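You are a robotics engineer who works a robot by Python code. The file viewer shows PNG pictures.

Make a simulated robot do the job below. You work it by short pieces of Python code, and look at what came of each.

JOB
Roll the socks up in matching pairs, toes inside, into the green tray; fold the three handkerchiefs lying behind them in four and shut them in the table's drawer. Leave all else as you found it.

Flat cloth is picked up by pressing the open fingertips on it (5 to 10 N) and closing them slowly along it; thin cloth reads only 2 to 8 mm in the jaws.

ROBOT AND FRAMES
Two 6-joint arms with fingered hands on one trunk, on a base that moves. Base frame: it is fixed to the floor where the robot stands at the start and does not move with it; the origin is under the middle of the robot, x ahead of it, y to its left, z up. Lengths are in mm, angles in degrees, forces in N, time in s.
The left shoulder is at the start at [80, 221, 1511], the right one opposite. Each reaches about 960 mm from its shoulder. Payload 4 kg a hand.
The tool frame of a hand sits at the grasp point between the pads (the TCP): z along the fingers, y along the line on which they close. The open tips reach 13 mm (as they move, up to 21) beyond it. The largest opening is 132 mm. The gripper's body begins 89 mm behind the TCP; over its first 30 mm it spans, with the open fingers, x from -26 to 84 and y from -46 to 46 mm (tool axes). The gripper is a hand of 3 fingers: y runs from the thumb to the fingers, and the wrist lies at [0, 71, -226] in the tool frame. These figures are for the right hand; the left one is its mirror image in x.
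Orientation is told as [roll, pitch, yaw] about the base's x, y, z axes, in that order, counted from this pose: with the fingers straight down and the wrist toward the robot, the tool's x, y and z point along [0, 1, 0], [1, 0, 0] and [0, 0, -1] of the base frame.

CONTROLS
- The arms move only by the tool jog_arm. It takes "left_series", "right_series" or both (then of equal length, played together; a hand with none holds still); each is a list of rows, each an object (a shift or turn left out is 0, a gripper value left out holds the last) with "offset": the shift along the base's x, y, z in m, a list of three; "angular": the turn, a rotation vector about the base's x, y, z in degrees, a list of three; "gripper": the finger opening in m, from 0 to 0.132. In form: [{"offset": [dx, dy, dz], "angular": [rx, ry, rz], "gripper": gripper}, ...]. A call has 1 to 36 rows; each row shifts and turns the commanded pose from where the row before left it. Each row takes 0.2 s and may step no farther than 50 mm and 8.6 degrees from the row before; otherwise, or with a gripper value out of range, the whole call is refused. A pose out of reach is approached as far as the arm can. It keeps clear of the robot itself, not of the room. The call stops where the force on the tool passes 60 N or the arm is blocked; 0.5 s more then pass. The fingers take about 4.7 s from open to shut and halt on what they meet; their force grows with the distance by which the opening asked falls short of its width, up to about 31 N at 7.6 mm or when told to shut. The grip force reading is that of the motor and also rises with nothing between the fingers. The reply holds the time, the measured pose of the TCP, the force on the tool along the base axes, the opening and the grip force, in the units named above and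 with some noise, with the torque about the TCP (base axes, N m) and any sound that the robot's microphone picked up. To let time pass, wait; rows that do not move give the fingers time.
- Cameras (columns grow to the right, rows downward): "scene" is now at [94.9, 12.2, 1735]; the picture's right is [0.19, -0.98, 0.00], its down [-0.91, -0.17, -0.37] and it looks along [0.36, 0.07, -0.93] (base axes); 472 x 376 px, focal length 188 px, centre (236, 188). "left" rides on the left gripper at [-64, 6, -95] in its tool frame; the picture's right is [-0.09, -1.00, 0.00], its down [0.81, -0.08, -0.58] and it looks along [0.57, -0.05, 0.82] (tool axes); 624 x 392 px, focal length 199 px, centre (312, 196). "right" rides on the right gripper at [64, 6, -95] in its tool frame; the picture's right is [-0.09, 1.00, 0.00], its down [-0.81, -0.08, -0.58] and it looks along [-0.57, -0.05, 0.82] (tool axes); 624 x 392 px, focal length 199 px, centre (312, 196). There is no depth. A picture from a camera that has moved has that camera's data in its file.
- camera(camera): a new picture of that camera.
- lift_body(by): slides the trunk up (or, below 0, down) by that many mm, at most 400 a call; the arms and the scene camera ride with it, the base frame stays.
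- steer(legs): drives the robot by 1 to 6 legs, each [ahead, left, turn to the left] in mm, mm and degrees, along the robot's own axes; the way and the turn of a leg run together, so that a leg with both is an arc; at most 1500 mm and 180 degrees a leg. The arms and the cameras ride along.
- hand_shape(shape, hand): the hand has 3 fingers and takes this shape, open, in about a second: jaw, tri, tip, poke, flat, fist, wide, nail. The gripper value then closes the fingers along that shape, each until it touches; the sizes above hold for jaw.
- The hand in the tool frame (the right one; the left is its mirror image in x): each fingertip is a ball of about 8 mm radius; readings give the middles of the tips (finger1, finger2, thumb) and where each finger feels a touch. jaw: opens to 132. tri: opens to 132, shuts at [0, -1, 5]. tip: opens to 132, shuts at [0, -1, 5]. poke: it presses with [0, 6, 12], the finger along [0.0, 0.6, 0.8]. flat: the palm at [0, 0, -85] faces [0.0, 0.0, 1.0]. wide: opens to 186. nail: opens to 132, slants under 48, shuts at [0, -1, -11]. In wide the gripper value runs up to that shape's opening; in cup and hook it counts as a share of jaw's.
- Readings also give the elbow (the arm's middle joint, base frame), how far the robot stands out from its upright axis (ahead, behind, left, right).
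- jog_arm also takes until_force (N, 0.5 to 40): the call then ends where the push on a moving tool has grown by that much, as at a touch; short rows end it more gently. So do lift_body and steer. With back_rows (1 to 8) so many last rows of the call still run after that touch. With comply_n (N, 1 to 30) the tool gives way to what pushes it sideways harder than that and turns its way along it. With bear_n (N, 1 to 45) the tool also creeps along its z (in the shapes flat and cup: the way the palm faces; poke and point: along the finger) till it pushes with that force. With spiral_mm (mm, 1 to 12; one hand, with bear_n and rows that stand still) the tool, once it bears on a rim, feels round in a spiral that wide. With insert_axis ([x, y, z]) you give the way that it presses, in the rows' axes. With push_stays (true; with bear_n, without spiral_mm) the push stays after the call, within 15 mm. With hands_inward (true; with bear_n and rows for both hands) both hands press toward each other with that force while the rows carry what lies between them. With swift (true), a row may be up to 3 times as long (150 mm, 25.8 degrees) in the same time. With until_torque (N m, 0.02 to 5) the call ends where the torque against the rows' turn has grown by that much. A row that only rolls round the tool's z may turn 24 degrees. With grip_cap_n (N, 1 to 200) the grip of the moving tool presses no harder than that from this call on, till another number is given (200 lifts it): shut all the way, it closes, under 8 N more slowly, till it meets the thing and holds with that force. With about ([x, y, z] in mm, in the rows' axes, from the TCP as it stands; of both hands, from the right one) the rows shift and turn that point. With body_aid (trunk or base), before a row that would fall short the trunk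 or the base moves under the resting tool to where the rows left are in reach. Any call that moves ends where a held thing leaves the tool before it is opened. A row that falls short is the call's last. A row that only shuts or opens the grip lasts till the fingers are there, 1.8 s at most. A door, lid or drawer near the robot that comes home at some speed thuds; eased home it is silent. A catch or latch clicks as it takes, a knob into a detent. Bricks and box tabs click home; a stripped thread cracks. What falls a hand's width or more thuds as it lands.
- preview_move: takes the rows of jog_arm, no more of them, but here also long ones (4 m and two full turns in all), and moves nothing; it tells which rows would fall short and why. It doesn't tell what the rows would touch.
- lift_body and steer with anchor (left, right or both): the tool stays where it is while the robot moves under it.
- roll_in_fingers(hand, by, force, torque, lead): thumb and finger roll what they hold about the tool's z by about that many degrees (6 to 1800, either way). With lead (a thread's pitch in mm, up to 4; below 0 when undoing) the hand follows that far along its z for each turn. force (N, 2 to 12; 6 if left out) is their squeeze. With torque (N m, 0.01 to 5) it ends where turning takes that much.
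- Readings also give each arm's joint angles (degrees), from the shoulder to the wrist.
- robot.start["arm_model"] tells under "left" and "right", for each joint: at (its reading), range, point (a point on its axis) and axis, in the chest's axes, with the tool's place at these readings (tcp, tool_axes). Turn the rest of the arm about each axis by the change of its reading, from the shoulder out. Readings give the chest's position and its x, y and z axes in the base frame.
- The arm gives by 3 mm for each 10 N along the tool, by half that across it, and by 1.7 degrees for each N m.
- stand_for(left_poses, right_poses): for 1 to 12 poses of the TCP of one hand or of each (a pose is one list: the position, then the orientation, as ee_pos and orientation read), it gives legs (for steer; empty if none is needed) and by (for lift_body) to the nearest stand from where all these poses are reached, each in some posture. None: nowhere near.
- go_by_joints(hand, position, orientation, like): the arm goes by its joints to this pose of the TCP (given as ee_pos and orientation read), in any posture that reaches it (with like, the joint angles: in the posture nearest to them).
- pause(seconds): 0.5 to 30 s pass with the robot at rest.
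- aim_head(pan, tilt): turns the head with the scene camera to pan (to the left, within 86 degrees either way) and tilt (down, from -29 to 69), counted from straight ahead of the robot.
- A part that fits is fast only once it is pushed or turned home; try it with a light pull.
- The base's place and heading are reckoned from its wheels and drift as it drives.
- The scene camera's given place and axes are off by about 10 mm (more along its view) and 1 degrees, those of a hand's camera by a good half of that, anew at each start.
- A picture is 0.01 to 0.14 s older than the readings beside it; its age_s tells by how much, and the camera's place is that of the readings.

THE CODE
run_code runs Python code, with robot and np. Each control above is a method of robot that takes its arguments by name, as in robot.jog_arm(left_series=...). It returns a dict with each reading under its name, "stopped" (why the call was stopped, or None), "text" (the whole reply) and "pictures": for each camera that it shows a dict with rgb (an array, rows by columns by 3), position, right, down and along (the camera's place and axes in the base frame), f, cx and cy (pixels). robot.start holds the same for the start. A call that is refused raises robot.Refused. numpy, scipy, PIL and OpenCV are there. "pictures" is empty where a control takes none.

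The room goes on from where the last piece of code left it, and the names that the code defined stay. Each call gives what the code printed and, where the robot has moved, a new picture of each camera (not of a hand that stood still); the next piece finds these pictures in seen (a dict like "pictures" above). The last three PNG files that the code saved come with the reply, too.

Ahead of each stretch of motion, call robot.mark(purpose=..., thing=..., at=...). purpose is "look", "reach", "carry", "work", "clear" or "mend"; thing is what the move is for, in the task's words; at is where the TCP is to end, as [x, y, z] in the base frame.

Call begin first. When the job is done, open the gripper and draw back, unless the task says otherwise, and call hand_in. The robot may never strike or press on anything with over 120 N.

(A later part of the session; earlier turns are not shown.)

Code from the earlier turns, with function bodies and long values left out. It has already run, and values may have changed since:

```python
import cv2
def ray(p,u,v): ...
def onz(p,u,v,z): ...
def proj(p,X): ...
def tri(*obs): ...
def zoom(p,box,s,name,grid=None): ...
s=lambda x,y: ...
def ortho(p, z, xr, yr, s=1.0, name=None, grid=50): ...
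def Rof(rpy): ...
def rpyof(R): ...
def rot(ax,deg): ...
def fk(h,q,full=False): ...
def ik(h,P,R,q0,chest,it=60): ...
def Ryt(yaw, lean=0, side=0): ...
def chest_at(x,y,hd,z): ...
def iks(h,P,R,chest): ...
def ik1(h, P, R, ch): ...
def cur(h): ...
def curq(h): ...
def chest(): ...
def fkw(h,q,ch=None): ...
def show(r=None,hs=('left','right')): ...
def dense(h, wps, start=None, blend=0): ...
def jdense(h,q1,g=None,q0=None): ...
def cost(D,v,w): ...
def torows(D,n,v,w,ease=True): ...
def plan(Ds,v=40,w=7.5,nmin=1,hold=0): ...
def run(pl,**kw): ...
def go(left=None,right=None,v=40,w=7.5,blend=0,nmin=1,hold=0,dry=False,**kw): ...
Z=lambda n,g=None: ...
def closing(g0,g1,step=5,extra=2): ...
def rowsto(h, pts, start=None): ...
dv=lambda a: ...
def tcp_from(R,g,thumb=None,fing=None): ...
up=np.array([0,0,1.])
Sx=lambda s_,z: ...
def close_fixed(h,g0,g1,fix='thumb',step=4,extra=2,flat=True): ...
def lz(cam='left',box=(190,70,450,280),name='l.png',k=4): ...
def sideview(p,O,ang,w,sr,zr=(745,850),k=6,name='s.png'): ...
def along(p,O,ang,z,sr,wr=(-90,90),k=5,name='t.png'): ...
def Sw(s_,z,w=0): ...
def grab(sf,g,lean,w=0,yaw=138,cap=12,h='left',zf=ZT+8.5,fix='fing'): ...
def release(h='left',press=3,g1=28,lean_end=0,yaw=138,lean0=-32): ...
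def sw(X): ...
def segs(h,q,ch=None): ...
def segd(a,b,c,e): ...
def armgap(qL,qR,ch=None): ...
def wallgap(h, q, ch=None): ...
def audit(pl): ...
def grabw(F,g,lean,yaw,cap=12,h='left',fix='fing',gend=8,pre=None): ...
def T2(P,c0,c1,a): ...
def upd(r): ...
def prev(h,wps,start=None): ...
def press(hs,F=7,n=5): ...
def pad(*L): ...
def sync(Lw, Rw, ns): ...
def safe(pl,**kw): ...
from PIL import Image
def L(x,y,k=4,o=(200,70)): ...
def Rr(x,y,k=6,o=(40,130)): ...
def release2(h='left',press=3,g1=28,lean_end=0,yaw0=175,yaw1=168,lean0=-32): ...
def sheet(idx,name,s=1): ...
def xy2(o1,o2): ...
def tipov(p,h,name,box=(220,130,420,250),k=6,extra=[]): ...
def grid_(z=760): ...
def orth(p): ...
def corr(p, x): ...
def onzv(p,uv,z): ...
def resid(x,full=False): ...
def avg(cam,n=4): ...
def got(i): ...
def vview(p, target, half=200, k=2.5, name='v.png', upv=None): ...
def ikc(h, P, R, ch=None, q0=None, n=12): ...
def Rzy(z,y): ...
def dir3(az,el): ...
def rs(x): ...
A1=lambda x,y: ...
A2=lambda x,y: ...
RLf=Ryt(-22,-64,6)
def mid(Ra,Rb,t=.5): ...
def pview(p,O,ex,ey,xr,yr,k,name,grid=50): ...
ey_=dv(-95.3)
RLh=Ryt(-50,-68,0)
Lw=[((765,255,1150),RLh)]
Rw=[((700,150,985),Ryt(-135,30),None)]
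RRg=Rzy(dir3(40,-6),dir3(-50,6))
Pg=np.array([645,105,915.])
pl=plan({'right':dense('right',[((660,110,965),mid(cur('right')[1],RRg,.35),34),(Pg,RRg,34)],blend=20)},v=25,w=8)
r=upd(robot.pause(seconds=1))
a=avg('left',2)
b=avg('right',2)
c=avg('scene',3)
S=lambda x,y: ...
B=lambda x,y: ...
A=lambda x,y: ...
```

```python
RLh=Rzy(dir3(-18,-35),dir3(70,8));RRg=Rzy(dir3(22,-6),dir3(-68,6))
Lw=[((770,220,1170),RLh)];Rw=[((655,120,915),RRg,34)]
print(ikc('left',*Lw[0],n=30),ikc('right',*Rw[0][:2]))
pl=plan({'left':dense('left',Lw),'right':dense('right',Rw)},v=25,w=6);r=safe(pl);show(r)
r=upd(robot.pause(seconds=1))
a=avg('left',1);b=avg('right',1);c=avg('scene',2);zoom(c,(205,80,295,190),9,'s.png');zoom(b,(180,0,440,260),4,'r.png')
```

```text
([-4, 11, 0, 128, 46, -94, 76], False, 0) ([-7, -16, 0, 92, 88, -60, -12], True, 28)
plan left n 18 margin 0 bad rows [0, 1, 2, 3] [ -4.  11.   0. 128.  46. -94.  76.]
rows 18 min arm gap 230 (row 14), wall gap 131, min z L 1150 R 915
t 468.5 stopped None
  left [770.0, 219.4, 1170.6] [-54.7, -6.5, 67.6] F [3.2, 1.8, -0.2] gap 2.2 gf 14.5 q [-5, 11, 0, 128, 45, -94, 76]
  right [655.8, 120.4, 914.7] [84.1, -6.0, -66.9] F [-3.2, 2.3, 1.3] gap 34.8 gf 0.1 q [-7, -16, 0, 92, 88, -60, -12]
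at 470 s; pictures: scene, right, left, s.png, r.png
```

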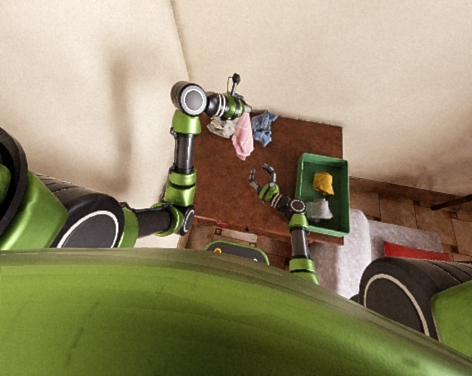

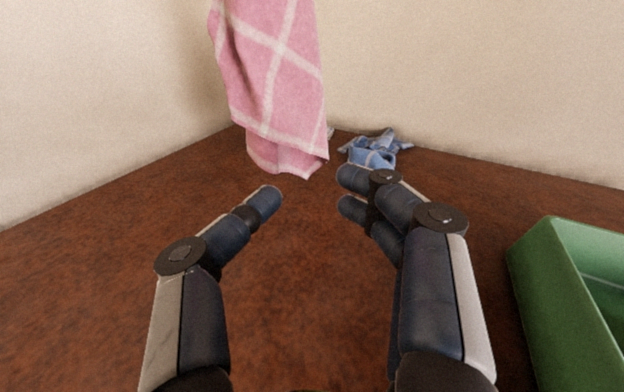

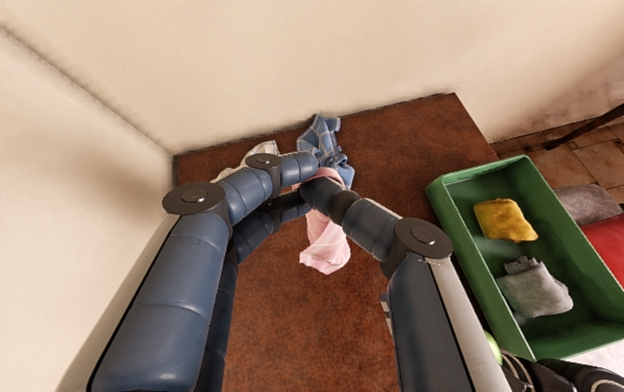

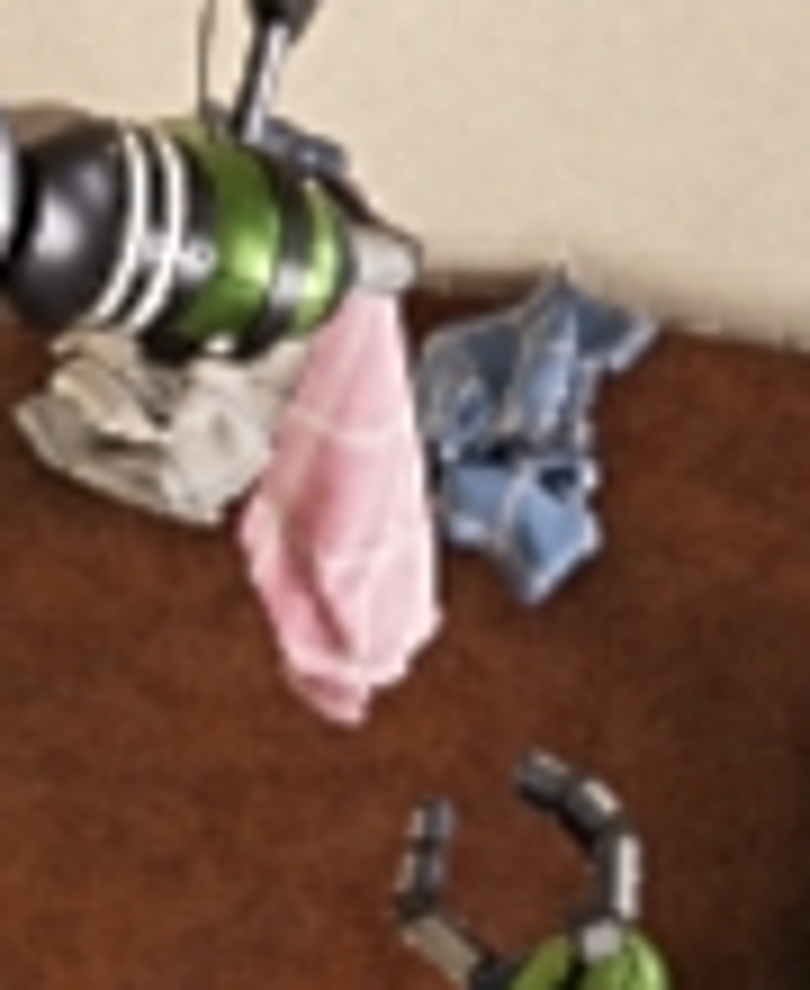

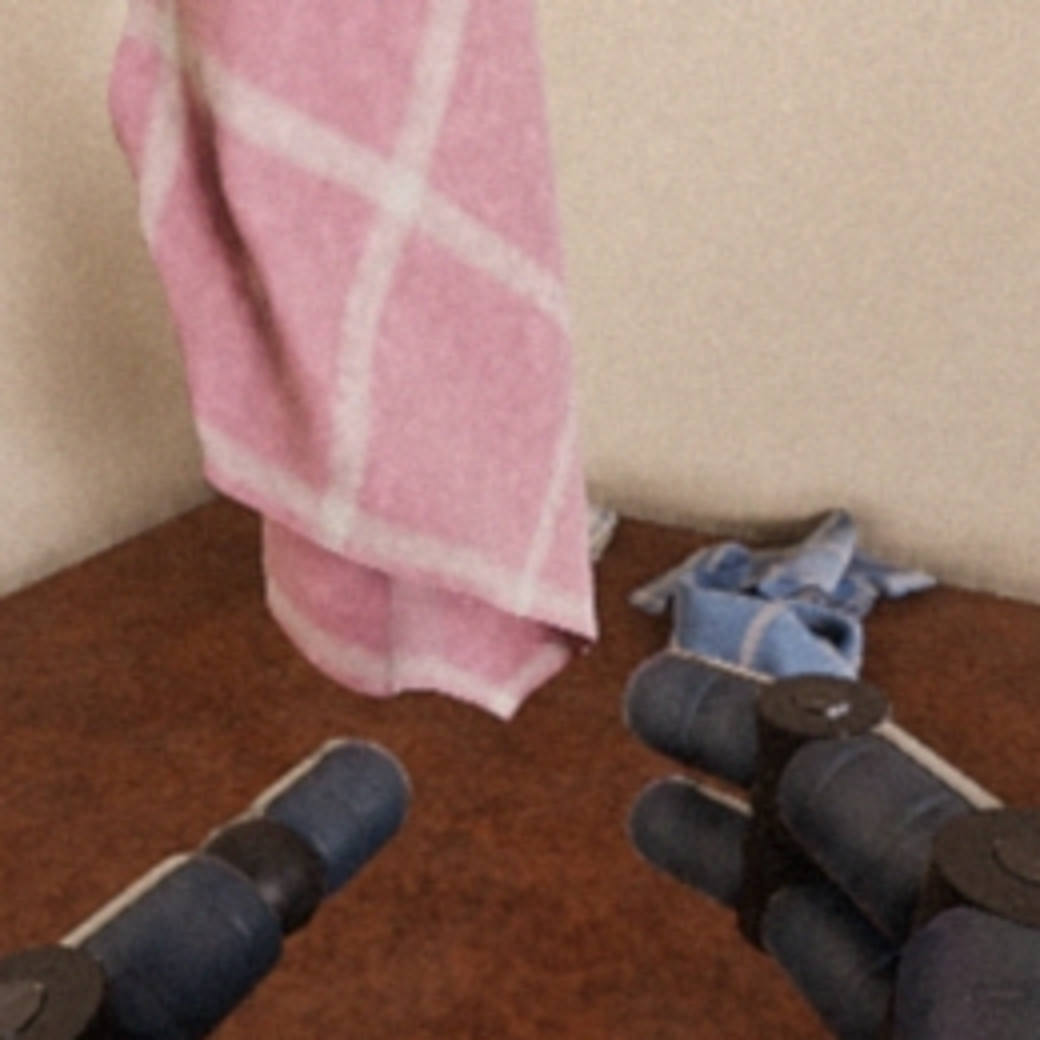

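```python
S=lambda x,y:(c,205+x/9,80+y/9);B=lambda x,y:(b,180+x/4,y/4)
print('C1',tri(S(283,655),B(208,478)),'fold',tri(S(440,620),B(597,640)),'low',tri(S(355,675),B(338,525)),'C4',tri(S(352,722),B(510,718)))
for yaw,side in[(140,50),(165,50),(165,35),(165,20),(175,35)]:
    R=Ryt(yaw,-5,side);P=np.array([770,230,1170.]);q=ikc('left',P,R,n=30);print(yaw,side,q,(P+R@[0,71,-226]).round(),armgap(np.array(q[0],float),curq('right')))
```

```text
C1 (array([725.40764849, 231.35619886, 923.43767178]), [1.107364172554448, 1.1073641725544658]) fold (array([803.93755356, 151.28304058, 853.94860659]), [1.2134695676070666, 1.2134695676068434]) low (array([721.94183156, 193.59202154, 918.65788382]), [0.055313650213610385, 0.055313650213597715]) C4 (array([759.20587244, 181.66909897, 832.7858637 ]), [16.030357178005843, 16.030357178005996])
140 50 ([-32, 23, 0, 112, -37, -87, 146], True, 17) [ 617.  127. 1319.] 189.35109669958996
165 50 ([-33, 33, 0, 95, -54, -96, 165], True, 7) [ 675.   72. 1319.] 173.45435078903978
165 35 ([-29, 34, 0, 100, -40, -101, 168], True, 4) [ 686.  115. 1359.] 186.57389212196824
165 20 ([-23, 35, 0, 104, -25, -105, 172], False, 0) [ 700.  167. 1387.] 195.91942409964287
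175 35 ([-29, 37, 0, 94, -45, -104, 172], False, 0) [ 708.  102. 1359.] 184.19000026100076
at 470 s; pictures: none, as the robot has not moved
```

```python
Lw=[((770,225,1170),Ryt(163,-5,45))]
pl=plan({'left':dense('left',Lw)},v=25,w=6.5);r=safe(pl);show(r)
r=upd(robot.pause(seconds=1))
a=avg('left',1);b=avg('right',1);c=avg('scene',2);zoom(c,(205,80,295,190),9,'s.png');zoom(b,(180,0,440,260),4,'r.png')
```

```text
rows 17 min arm gap 177 (row 16), wall gap 152, min z L 1170 R 915
t 474.1 stopped None
  left [769.7, 224.9, 1170.1] [-45.0, -3.4, 166.3] F [-1.6, 0.2, -0.8] gap 2.2 gf 15.1 q [-33, 32, 0, 98, -49, -97, 164]
  right [655.6, 120.0, 915.0] [84.1, -5.9, -66.9] F [-2.6, 2.4, 1.5] gap 34.8 gf 0.1 q [-7, -16, 0, 92, 88, -60, -12]
at 476 s; pictures: scene, left, s.png, r.png
```

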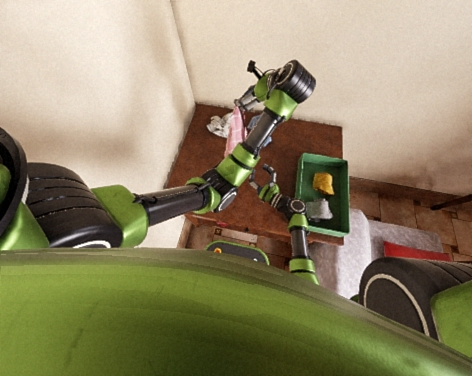

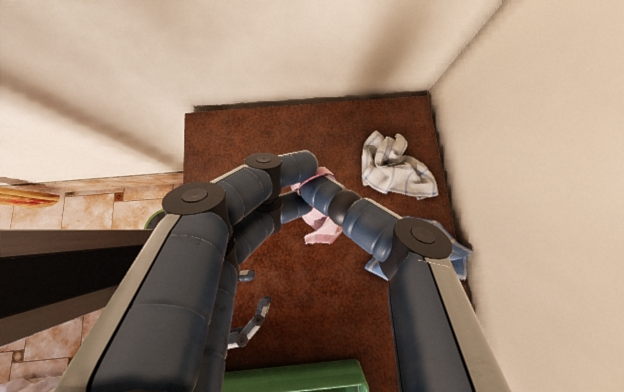

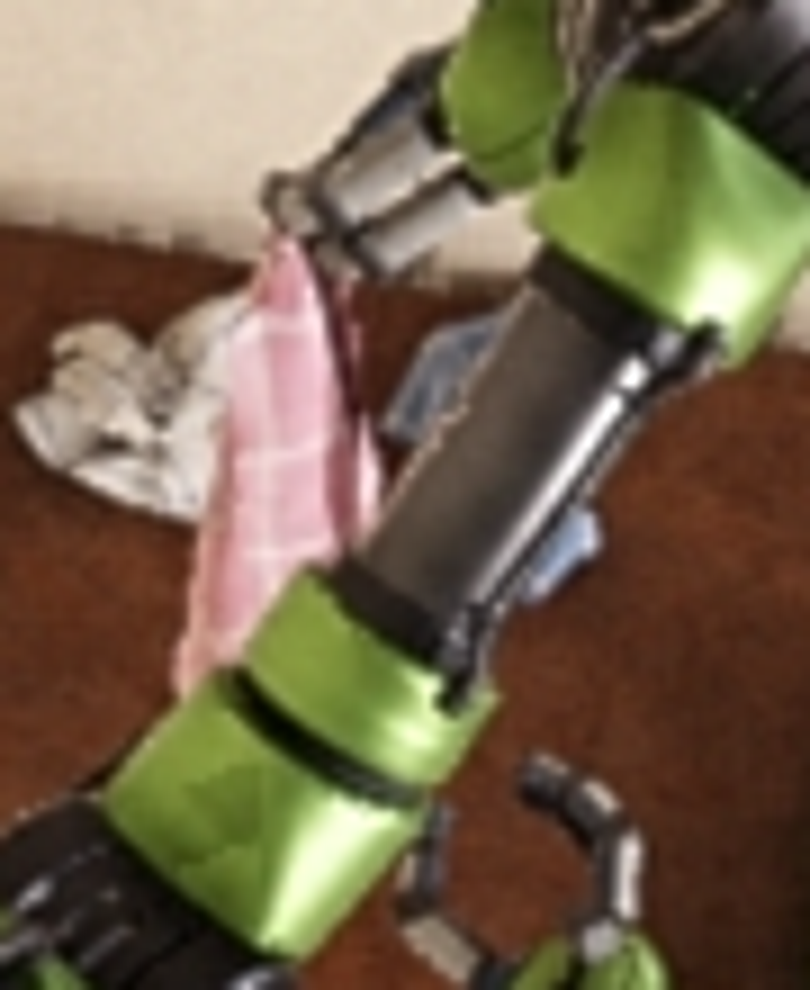

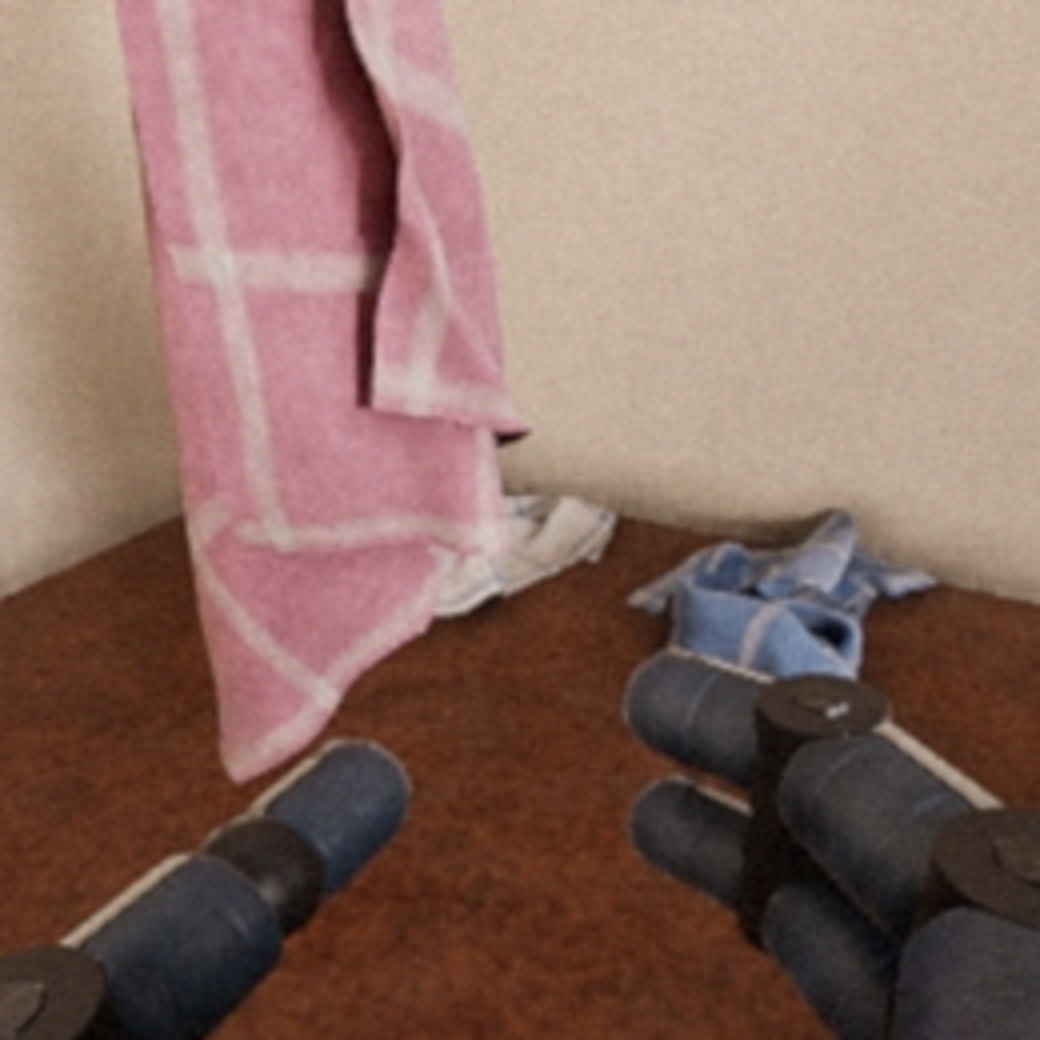

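```python
a=avg('left',2);b=avg('right',2)
im=np.array(zoom(a,(280,190,370,260),12,'l.png'))
o,dd=ray(b,273,101.3)
for t in range(150,300,15):
    X=o+dd*t;uv=proj(a,X);cv2.circle(im,(int((uv[0]-280)*12),int((uv[1]-190)*12)),3,(0,255,0),-1);cv2.putText(im,str(t),(int((uv[0]-280)*12)+4,int((uv[1]-190)*12)),0,.4,(0,255,255),1)
Image.fromarray(im).save('l.png');print(o,dd,o+dd*200)
```

```text
[570.87076688  84.35149816 995.57608513] [ 0.81362294  0.51838362 -0.26324159] [733.59535535 188.02822155 942.92776765]
at 476 s; pictures: l.png
```

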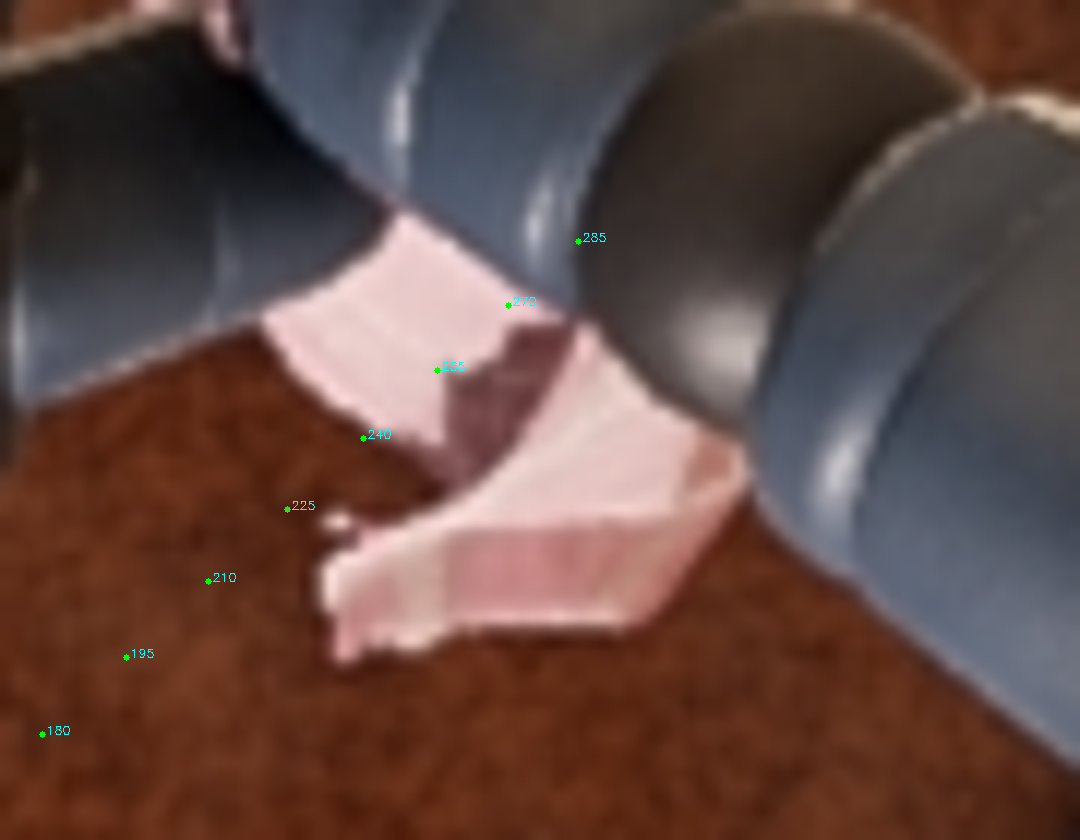

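```python
robot.mark(purpose='reach',thing='pink handkerchief',at=[765,198,950])
RRg=Rzy(dir3(14,-4),dir3(-76,4));bp=b
print(ikc('right',(722,190,950),RRg),ikc('right',(768,200,950),RRg))
pl=plan({'right':dense('right',[((718,188,950),RRg,34)])},v=22,w=6);r=safe(pl);show(r,['right'])
b=avg('right',2);a=avg('left',1);tipov(b,'right','r.png',box=(200,20,420,250),k=5,extra=[(756,202,936)]);zoom(bp,(240,0,340,130),8,'t.png')
```

```text
([-24, -8, 0, 89, 92, -35, -7], True, 50) ([-24, -1, 0, 82, 92, -36, -8], True, 51)
rows 6 min arm gap 147 (row 5), wall gap 153, min z L 1170 R 918
t 477.9 stopped None
  right [717.8, 187.9, 950.4] [85.9, -4.2, -75.7] F [-3.2, 2.3, 1.2] gap 34.8 gf 0.1 q [-24, -9, 0, 91, 92, -35, -7]
at 478 s; pictures: scene, right, r.png, t.png
```

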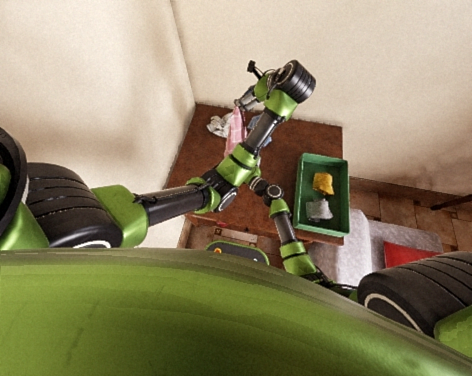

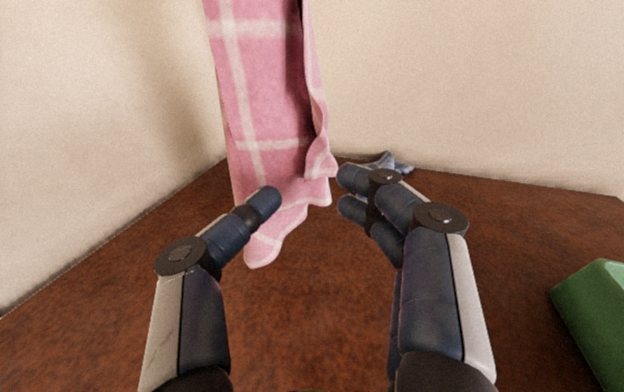

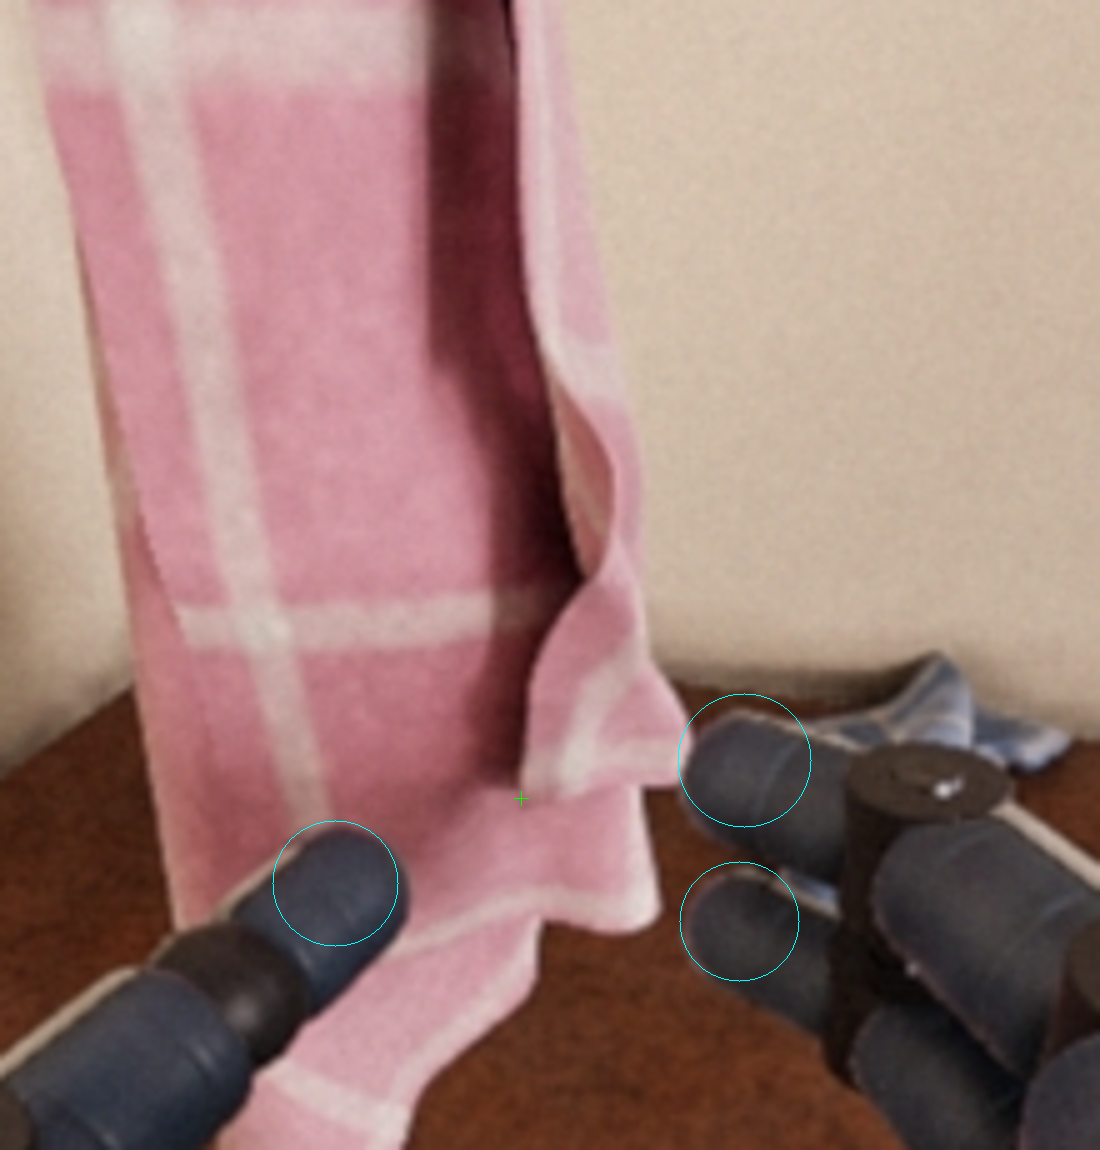

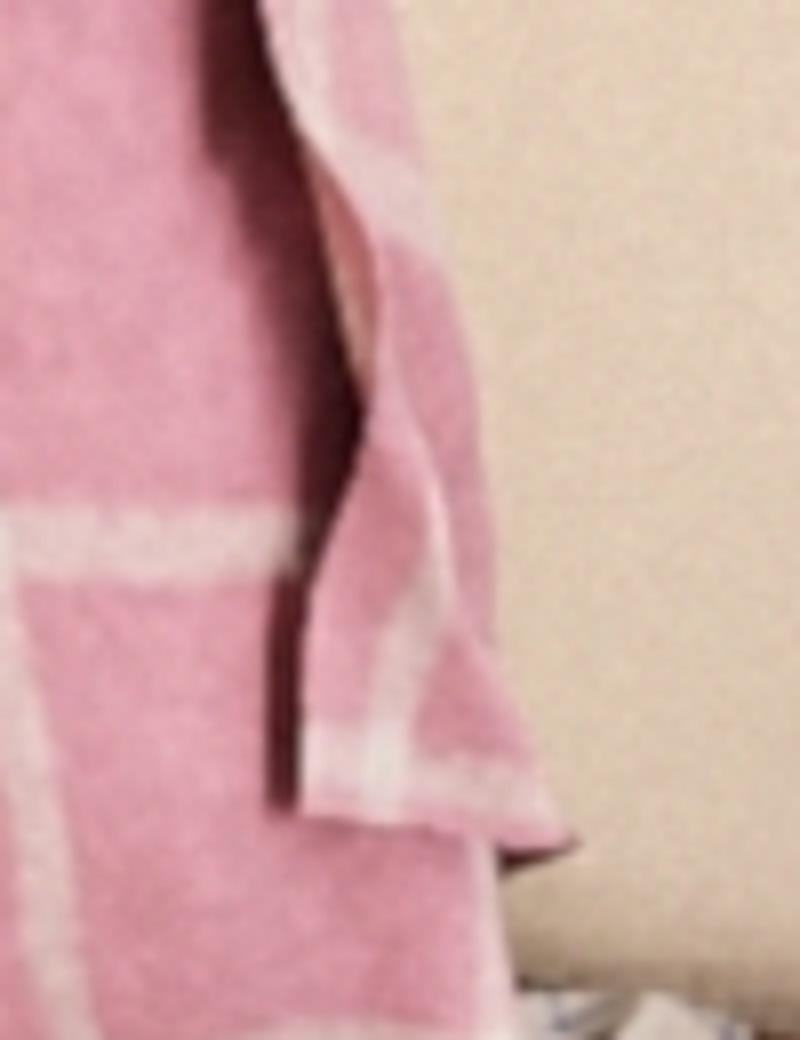

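```python
A1=lambda x,y:(bp,240+x/8,y/8);A2=lambda x,y:(b,200+x/5,20+y/5)
for n,p1,p2 in[('tip',(302,815),(523,797)),('cross',(385,775),(570,765)),('kink',(368,410),(600,570)),('edge',(305,620),(532,680)),('outer',(580,845),(690,785)),('body',(10,545),(262,628))]:
    print(n,tri(A1(*p1),A2(*p2)))
```

```text
tip (array([763.56100085, 202.79375033, 932.35000862]), [1.422883428098858, 1.4228834280988907])
cross (array([771.96131967, 195.61581923, 935.38646809]), [2.4947350211879153, 2.4947350211878967])
kink (array([760.30609986, 188.34056812, 975.66114764]), [2.380606402821651, 2.3806064028215146])
edge (array([764.48300347, 200.49778929, 954.57483036]), [1.6427601489966797, 1.642760148996685])
outer (array([789.22011099, 175.39398868, 923.70036581]), [3.564300518131322, 3.564300518131626])
body (array([765.88501243, 245.62874515, 959.03317312]), [2.79244624990414, 2.792446249903966])
at 478 s; pictures: none, as the robot has not moved
```

```python
RRg=Rzy(dir3(-14,10),dir3(-104,0))
print(ikc('right',(745,200,945),RRg),ikc('right',(770,194,947),RRg))
pl=plan({'right':dense('right',[((742,199,945),RRg,36),((770,194,947),RRg,36)],blend=16)},v=12,w=5);r=safe(pl);show(r,['right'])
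b=avg('right',2);tipov(b,'right','r.png',box=(200,20,420,250),k=5)
```

```text
([-45, 4, 0, 59, 164, -37, -116], False, 0) ([-41, 6, 0, 58, 164, -34, -111], False, 0)
plan right n 10 margin 0 bad rows [4, 5, 6, 7, 8, 9] [ -41.    6.    0.   58.  164.  -34. -111.]
rows 10 min arm gap 131 (row 9), wall gap 152, min z L 1170 R 945
right hand would fall short: row 6, 7 (row 6: joint 4 at its end (1 is at the shoulder); short by 4.0 mm and 4.0 degrees; another posture of the arm reaches the last pose; with body_aid the robot looks for a place from which the rows are in reach)
right fingertips at the last pose, as now bent (base frame): [[767.0, 170.0, 959.0], [771.0, 169.0, 935.0], [781.0, 219.0, 947.0]]
Traceback (most recent call last):
  File "code162", line 3, in <module>
    pl=plan({'right':dense('right',[((742,199,945),RRg,36),((770,194,947),RRg,36)],blend=16)},v=12,w=5);r=safe(pl);show(r,['right'])
                                                                                                          ~~~~^^^^
  File "code66", line 21, in safe
    if 'every row' not in t: print(t);raise RuntimeError('short')
                                      ^^^^^^^^^^^^^^^^^^^^^^^^^^^
RuntimeError: short
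at 478 s; pictures: scene
```

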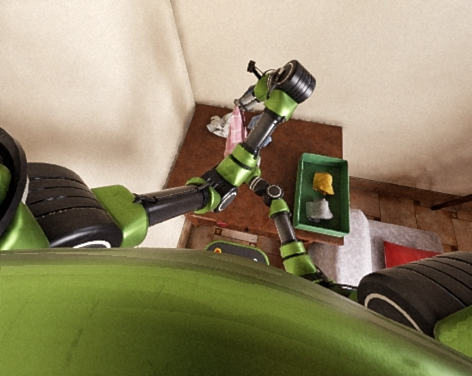

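```python
RRg=Rzy(dir3(1,-7),dir3(-89,4))
print(ikc('right',(745,195,948),RRg),ikc('right',(771,195,949),RRg))
pl=plan({'right':dense('right',[((742,195,949),RRg,36),((771,196,949),RRg,36)],blend=16)},v=12,w=5);r=safe(pl);show(r,['right'])
b=avg('right',2);tipov(b,'right','r.png',box=(200,20,420,250),k=5)
```

```text
([-33, -5, 0, 88, 85, -14, 5], True, 57) ([-31, -1, 0, 84, 85, -16, 4], True, 57)
rows 6 min arm gap 119 (row 3), wall gap 152, min z L 1170 R 949
t 479.6 stopped None
  right [770.8, 196.5, 948.1] [83.0, -4.0, -88.7] F [-2.9, 1.6, 1.0] gap 36.3 gf 0.1 q [-32, -2, 0, 85, 85, -15, 4]
at 480 s; pictures: scene, right, r.png
```

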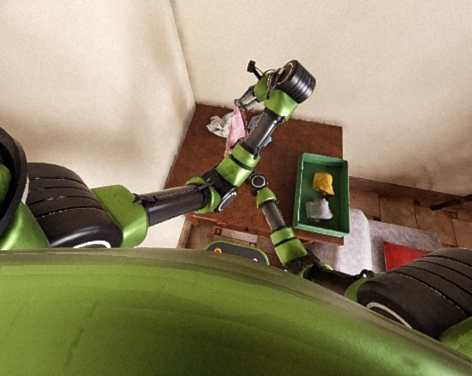

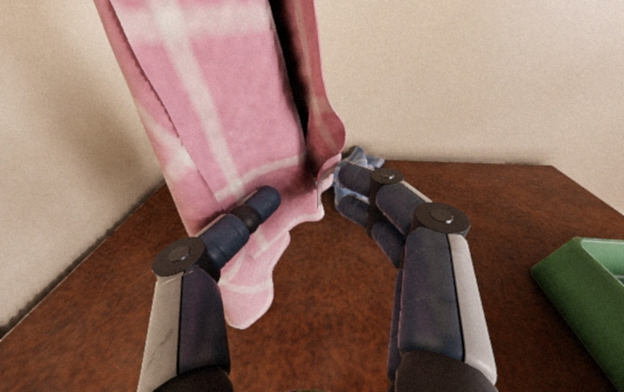

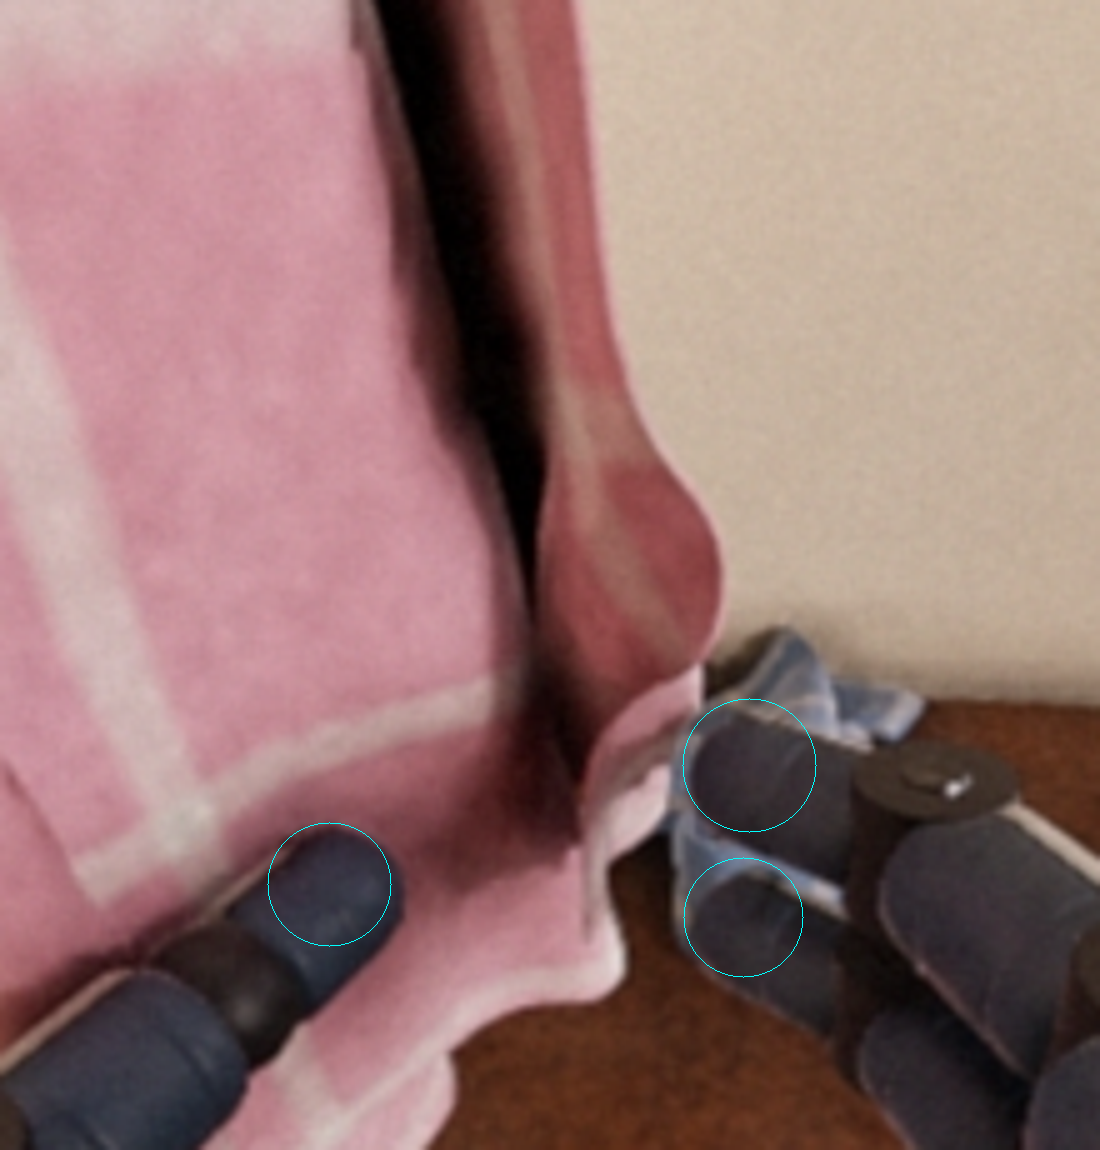

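```python
rows=closing(36,0,6,2)
for k in range(1,4): rows[k]['offset']=[0.0017,-0.001,0]
r=upd(robot.jog_arm(right_series=rows,grip_cap_n=15));show(r,['right']);print(r['right_fingertips'])
b=avg('right',2);zoom(b,(200,20,420,250),5,'r.png')
```

```text
t 483.1 stopped None
  right [776.6, 192.8, 948.7] [83.0, -4.0, -88.7] F [-3.1, 2.1, 1.0] gap 2.4 gf 15.0 q [-31, -1, 0, 84, 85, -16, 4]
[[11.7, 5.0, 3.5], [-12.0, 4.3, 3.0], [-0.2, -4.7, 0.9]]
at 483 s; pictures: scene, right, r.png
```

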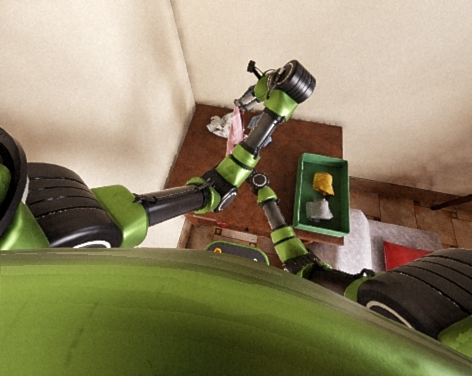

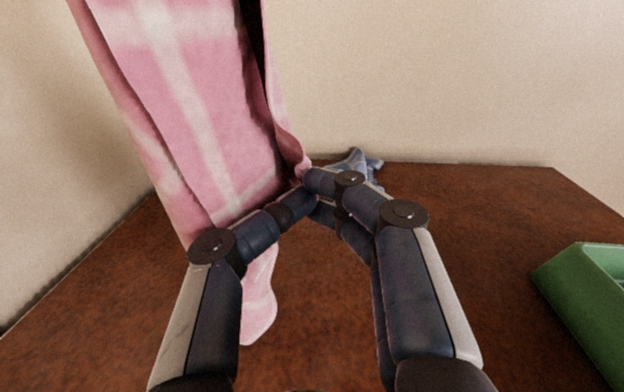

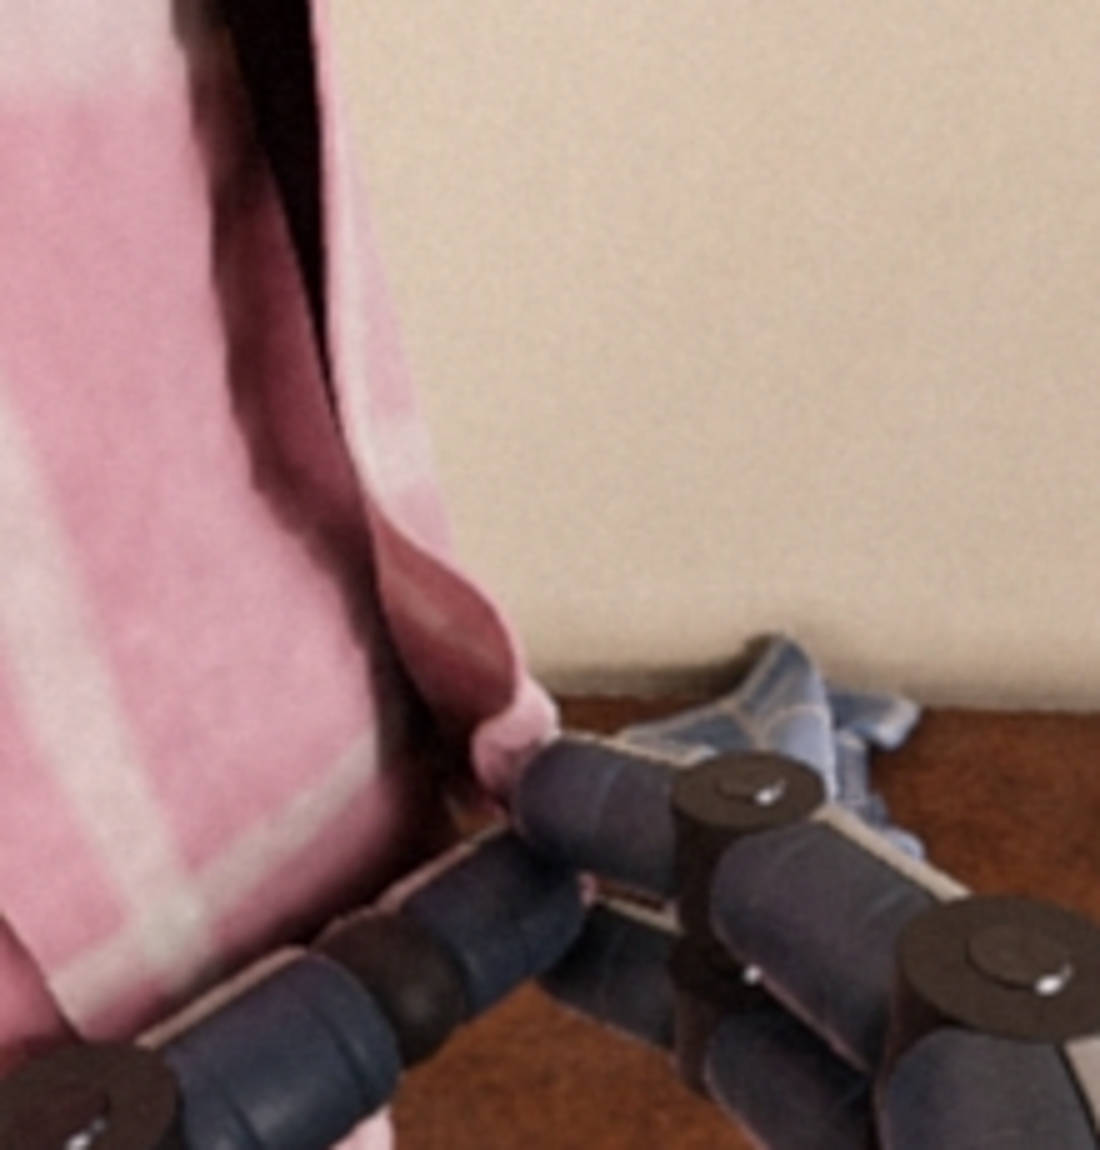

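```python
robot.mark(purpose='work',thing='pink handkerchief',at=[715,80,1095])
RRf=Ryt(12,-64,-6)
R1=Rzy(dir3(-18,-35),dir3(70,8))
Lw=[((760,275,1150),R1)];Rw=[((760,150,975),mid(cur('right')[1],RRf,.3))]
print(ikc('right',*Rw[0]),ikc('right',(715,80,1095),RRf,n=30))
pl=sync(Lw,Rw,[13]);r=safe(pl);show(r)
b=avg('right',1);zoom(b,(200,20,420,250),5,'r.png')
```

```text
([-21, -5, 0, 100, 43, -42, 26], True, 47) ([-16, 2, 0, 129, 6, -107, 3], True, 8)
rows 15 min arm gap 101 (row 7), wall gap 132, min z L 1150 R 949
t 487.1 stopped None
  left [759.6, 275.7, 1149.2] [-54.9, -6.0, 67.9] F [3.4, 1.0, -0.1] gap 1.5 gf 15.5 q [4, 6, 0, 130, 51, -96, 70]
  right [759.8, 150.9, 974.6] [78.3, -27.0, -77.2] F [-2.8, 2.0, 0.9] gap 1.8 gf 14.8 q [-22, -6, 0, 100, 43, -42, 26]
at 487 s; pictures: scene, right, left, r.png
```

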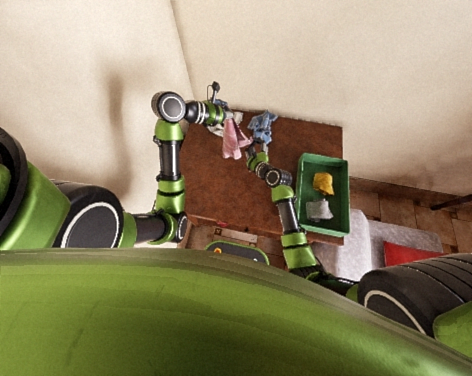

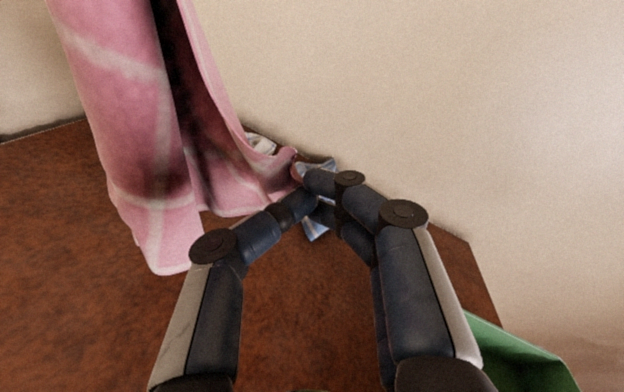

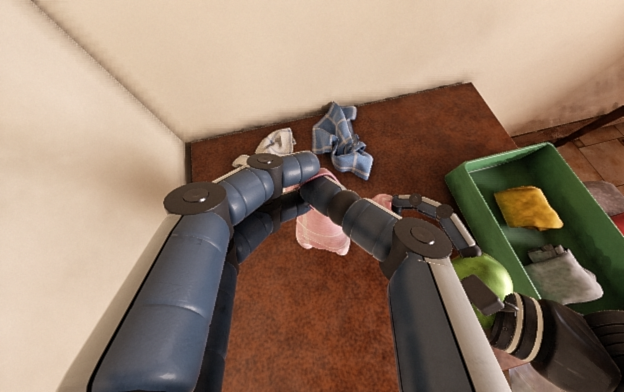

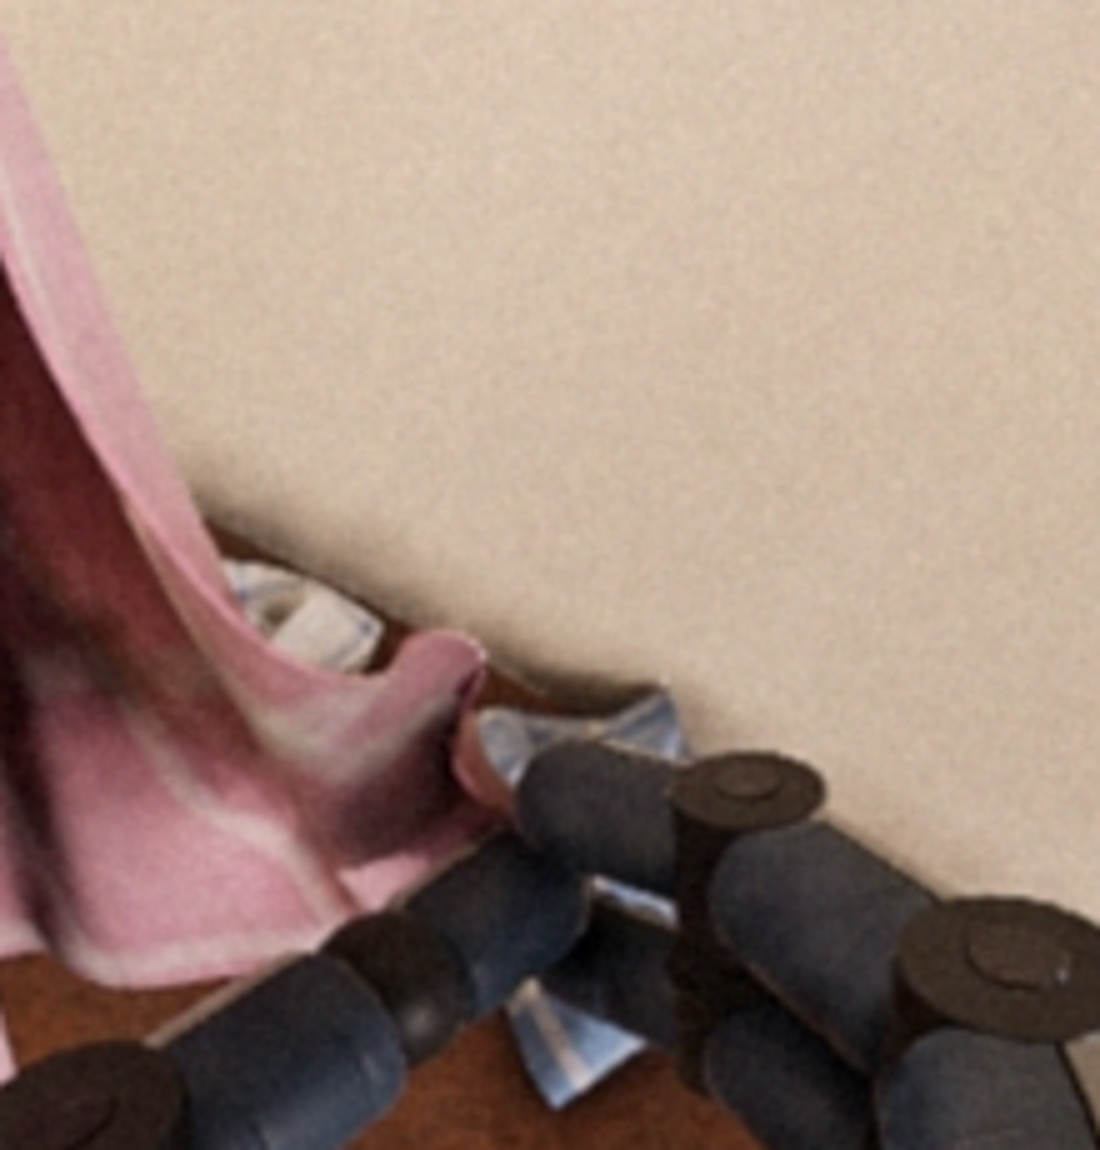

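```python
Lw=[((738,322,1095),RLf)];Rw=[((715,76,1095),RRf)]
pl=sync(Lw,Rw,[13]);r=safe(pl);show(r)
r=upd(robot.pause(seconds=.8))
a=avg('left',1);b=avg('right',1);c=avg('scene',3)
pview(c,(738,200,0),ey_,up,(-190,190),(760,1140),2.5,'s.png');pview(b,(738,200,0),ey_,up,(-190,190),(760,1140),2.5,'r.png')
```

```text
rows 15 min arm gap 108 (row 2), wall gap 127, min z L 1095 R 977
t 491.1 stopped None
  left [738.0, 321.7, 1095.2] [-12.7, -63.5, -10.8] F [3.8, 0.5, 0.2] gap 1.5 gf 15.1 q [5, 0, 0, 131, 14, -110, -13]
  right [715.2, 75.9, 1095.2] [13.7, -63.2, 0.0] F [-2.0, 1.8, 0.8] gap 1.8 gf 15.4 q [-16, 2, 0, 129, 7, -107, 2]
at 492 s; pictures: scene, right, left, s.png, r.png
```

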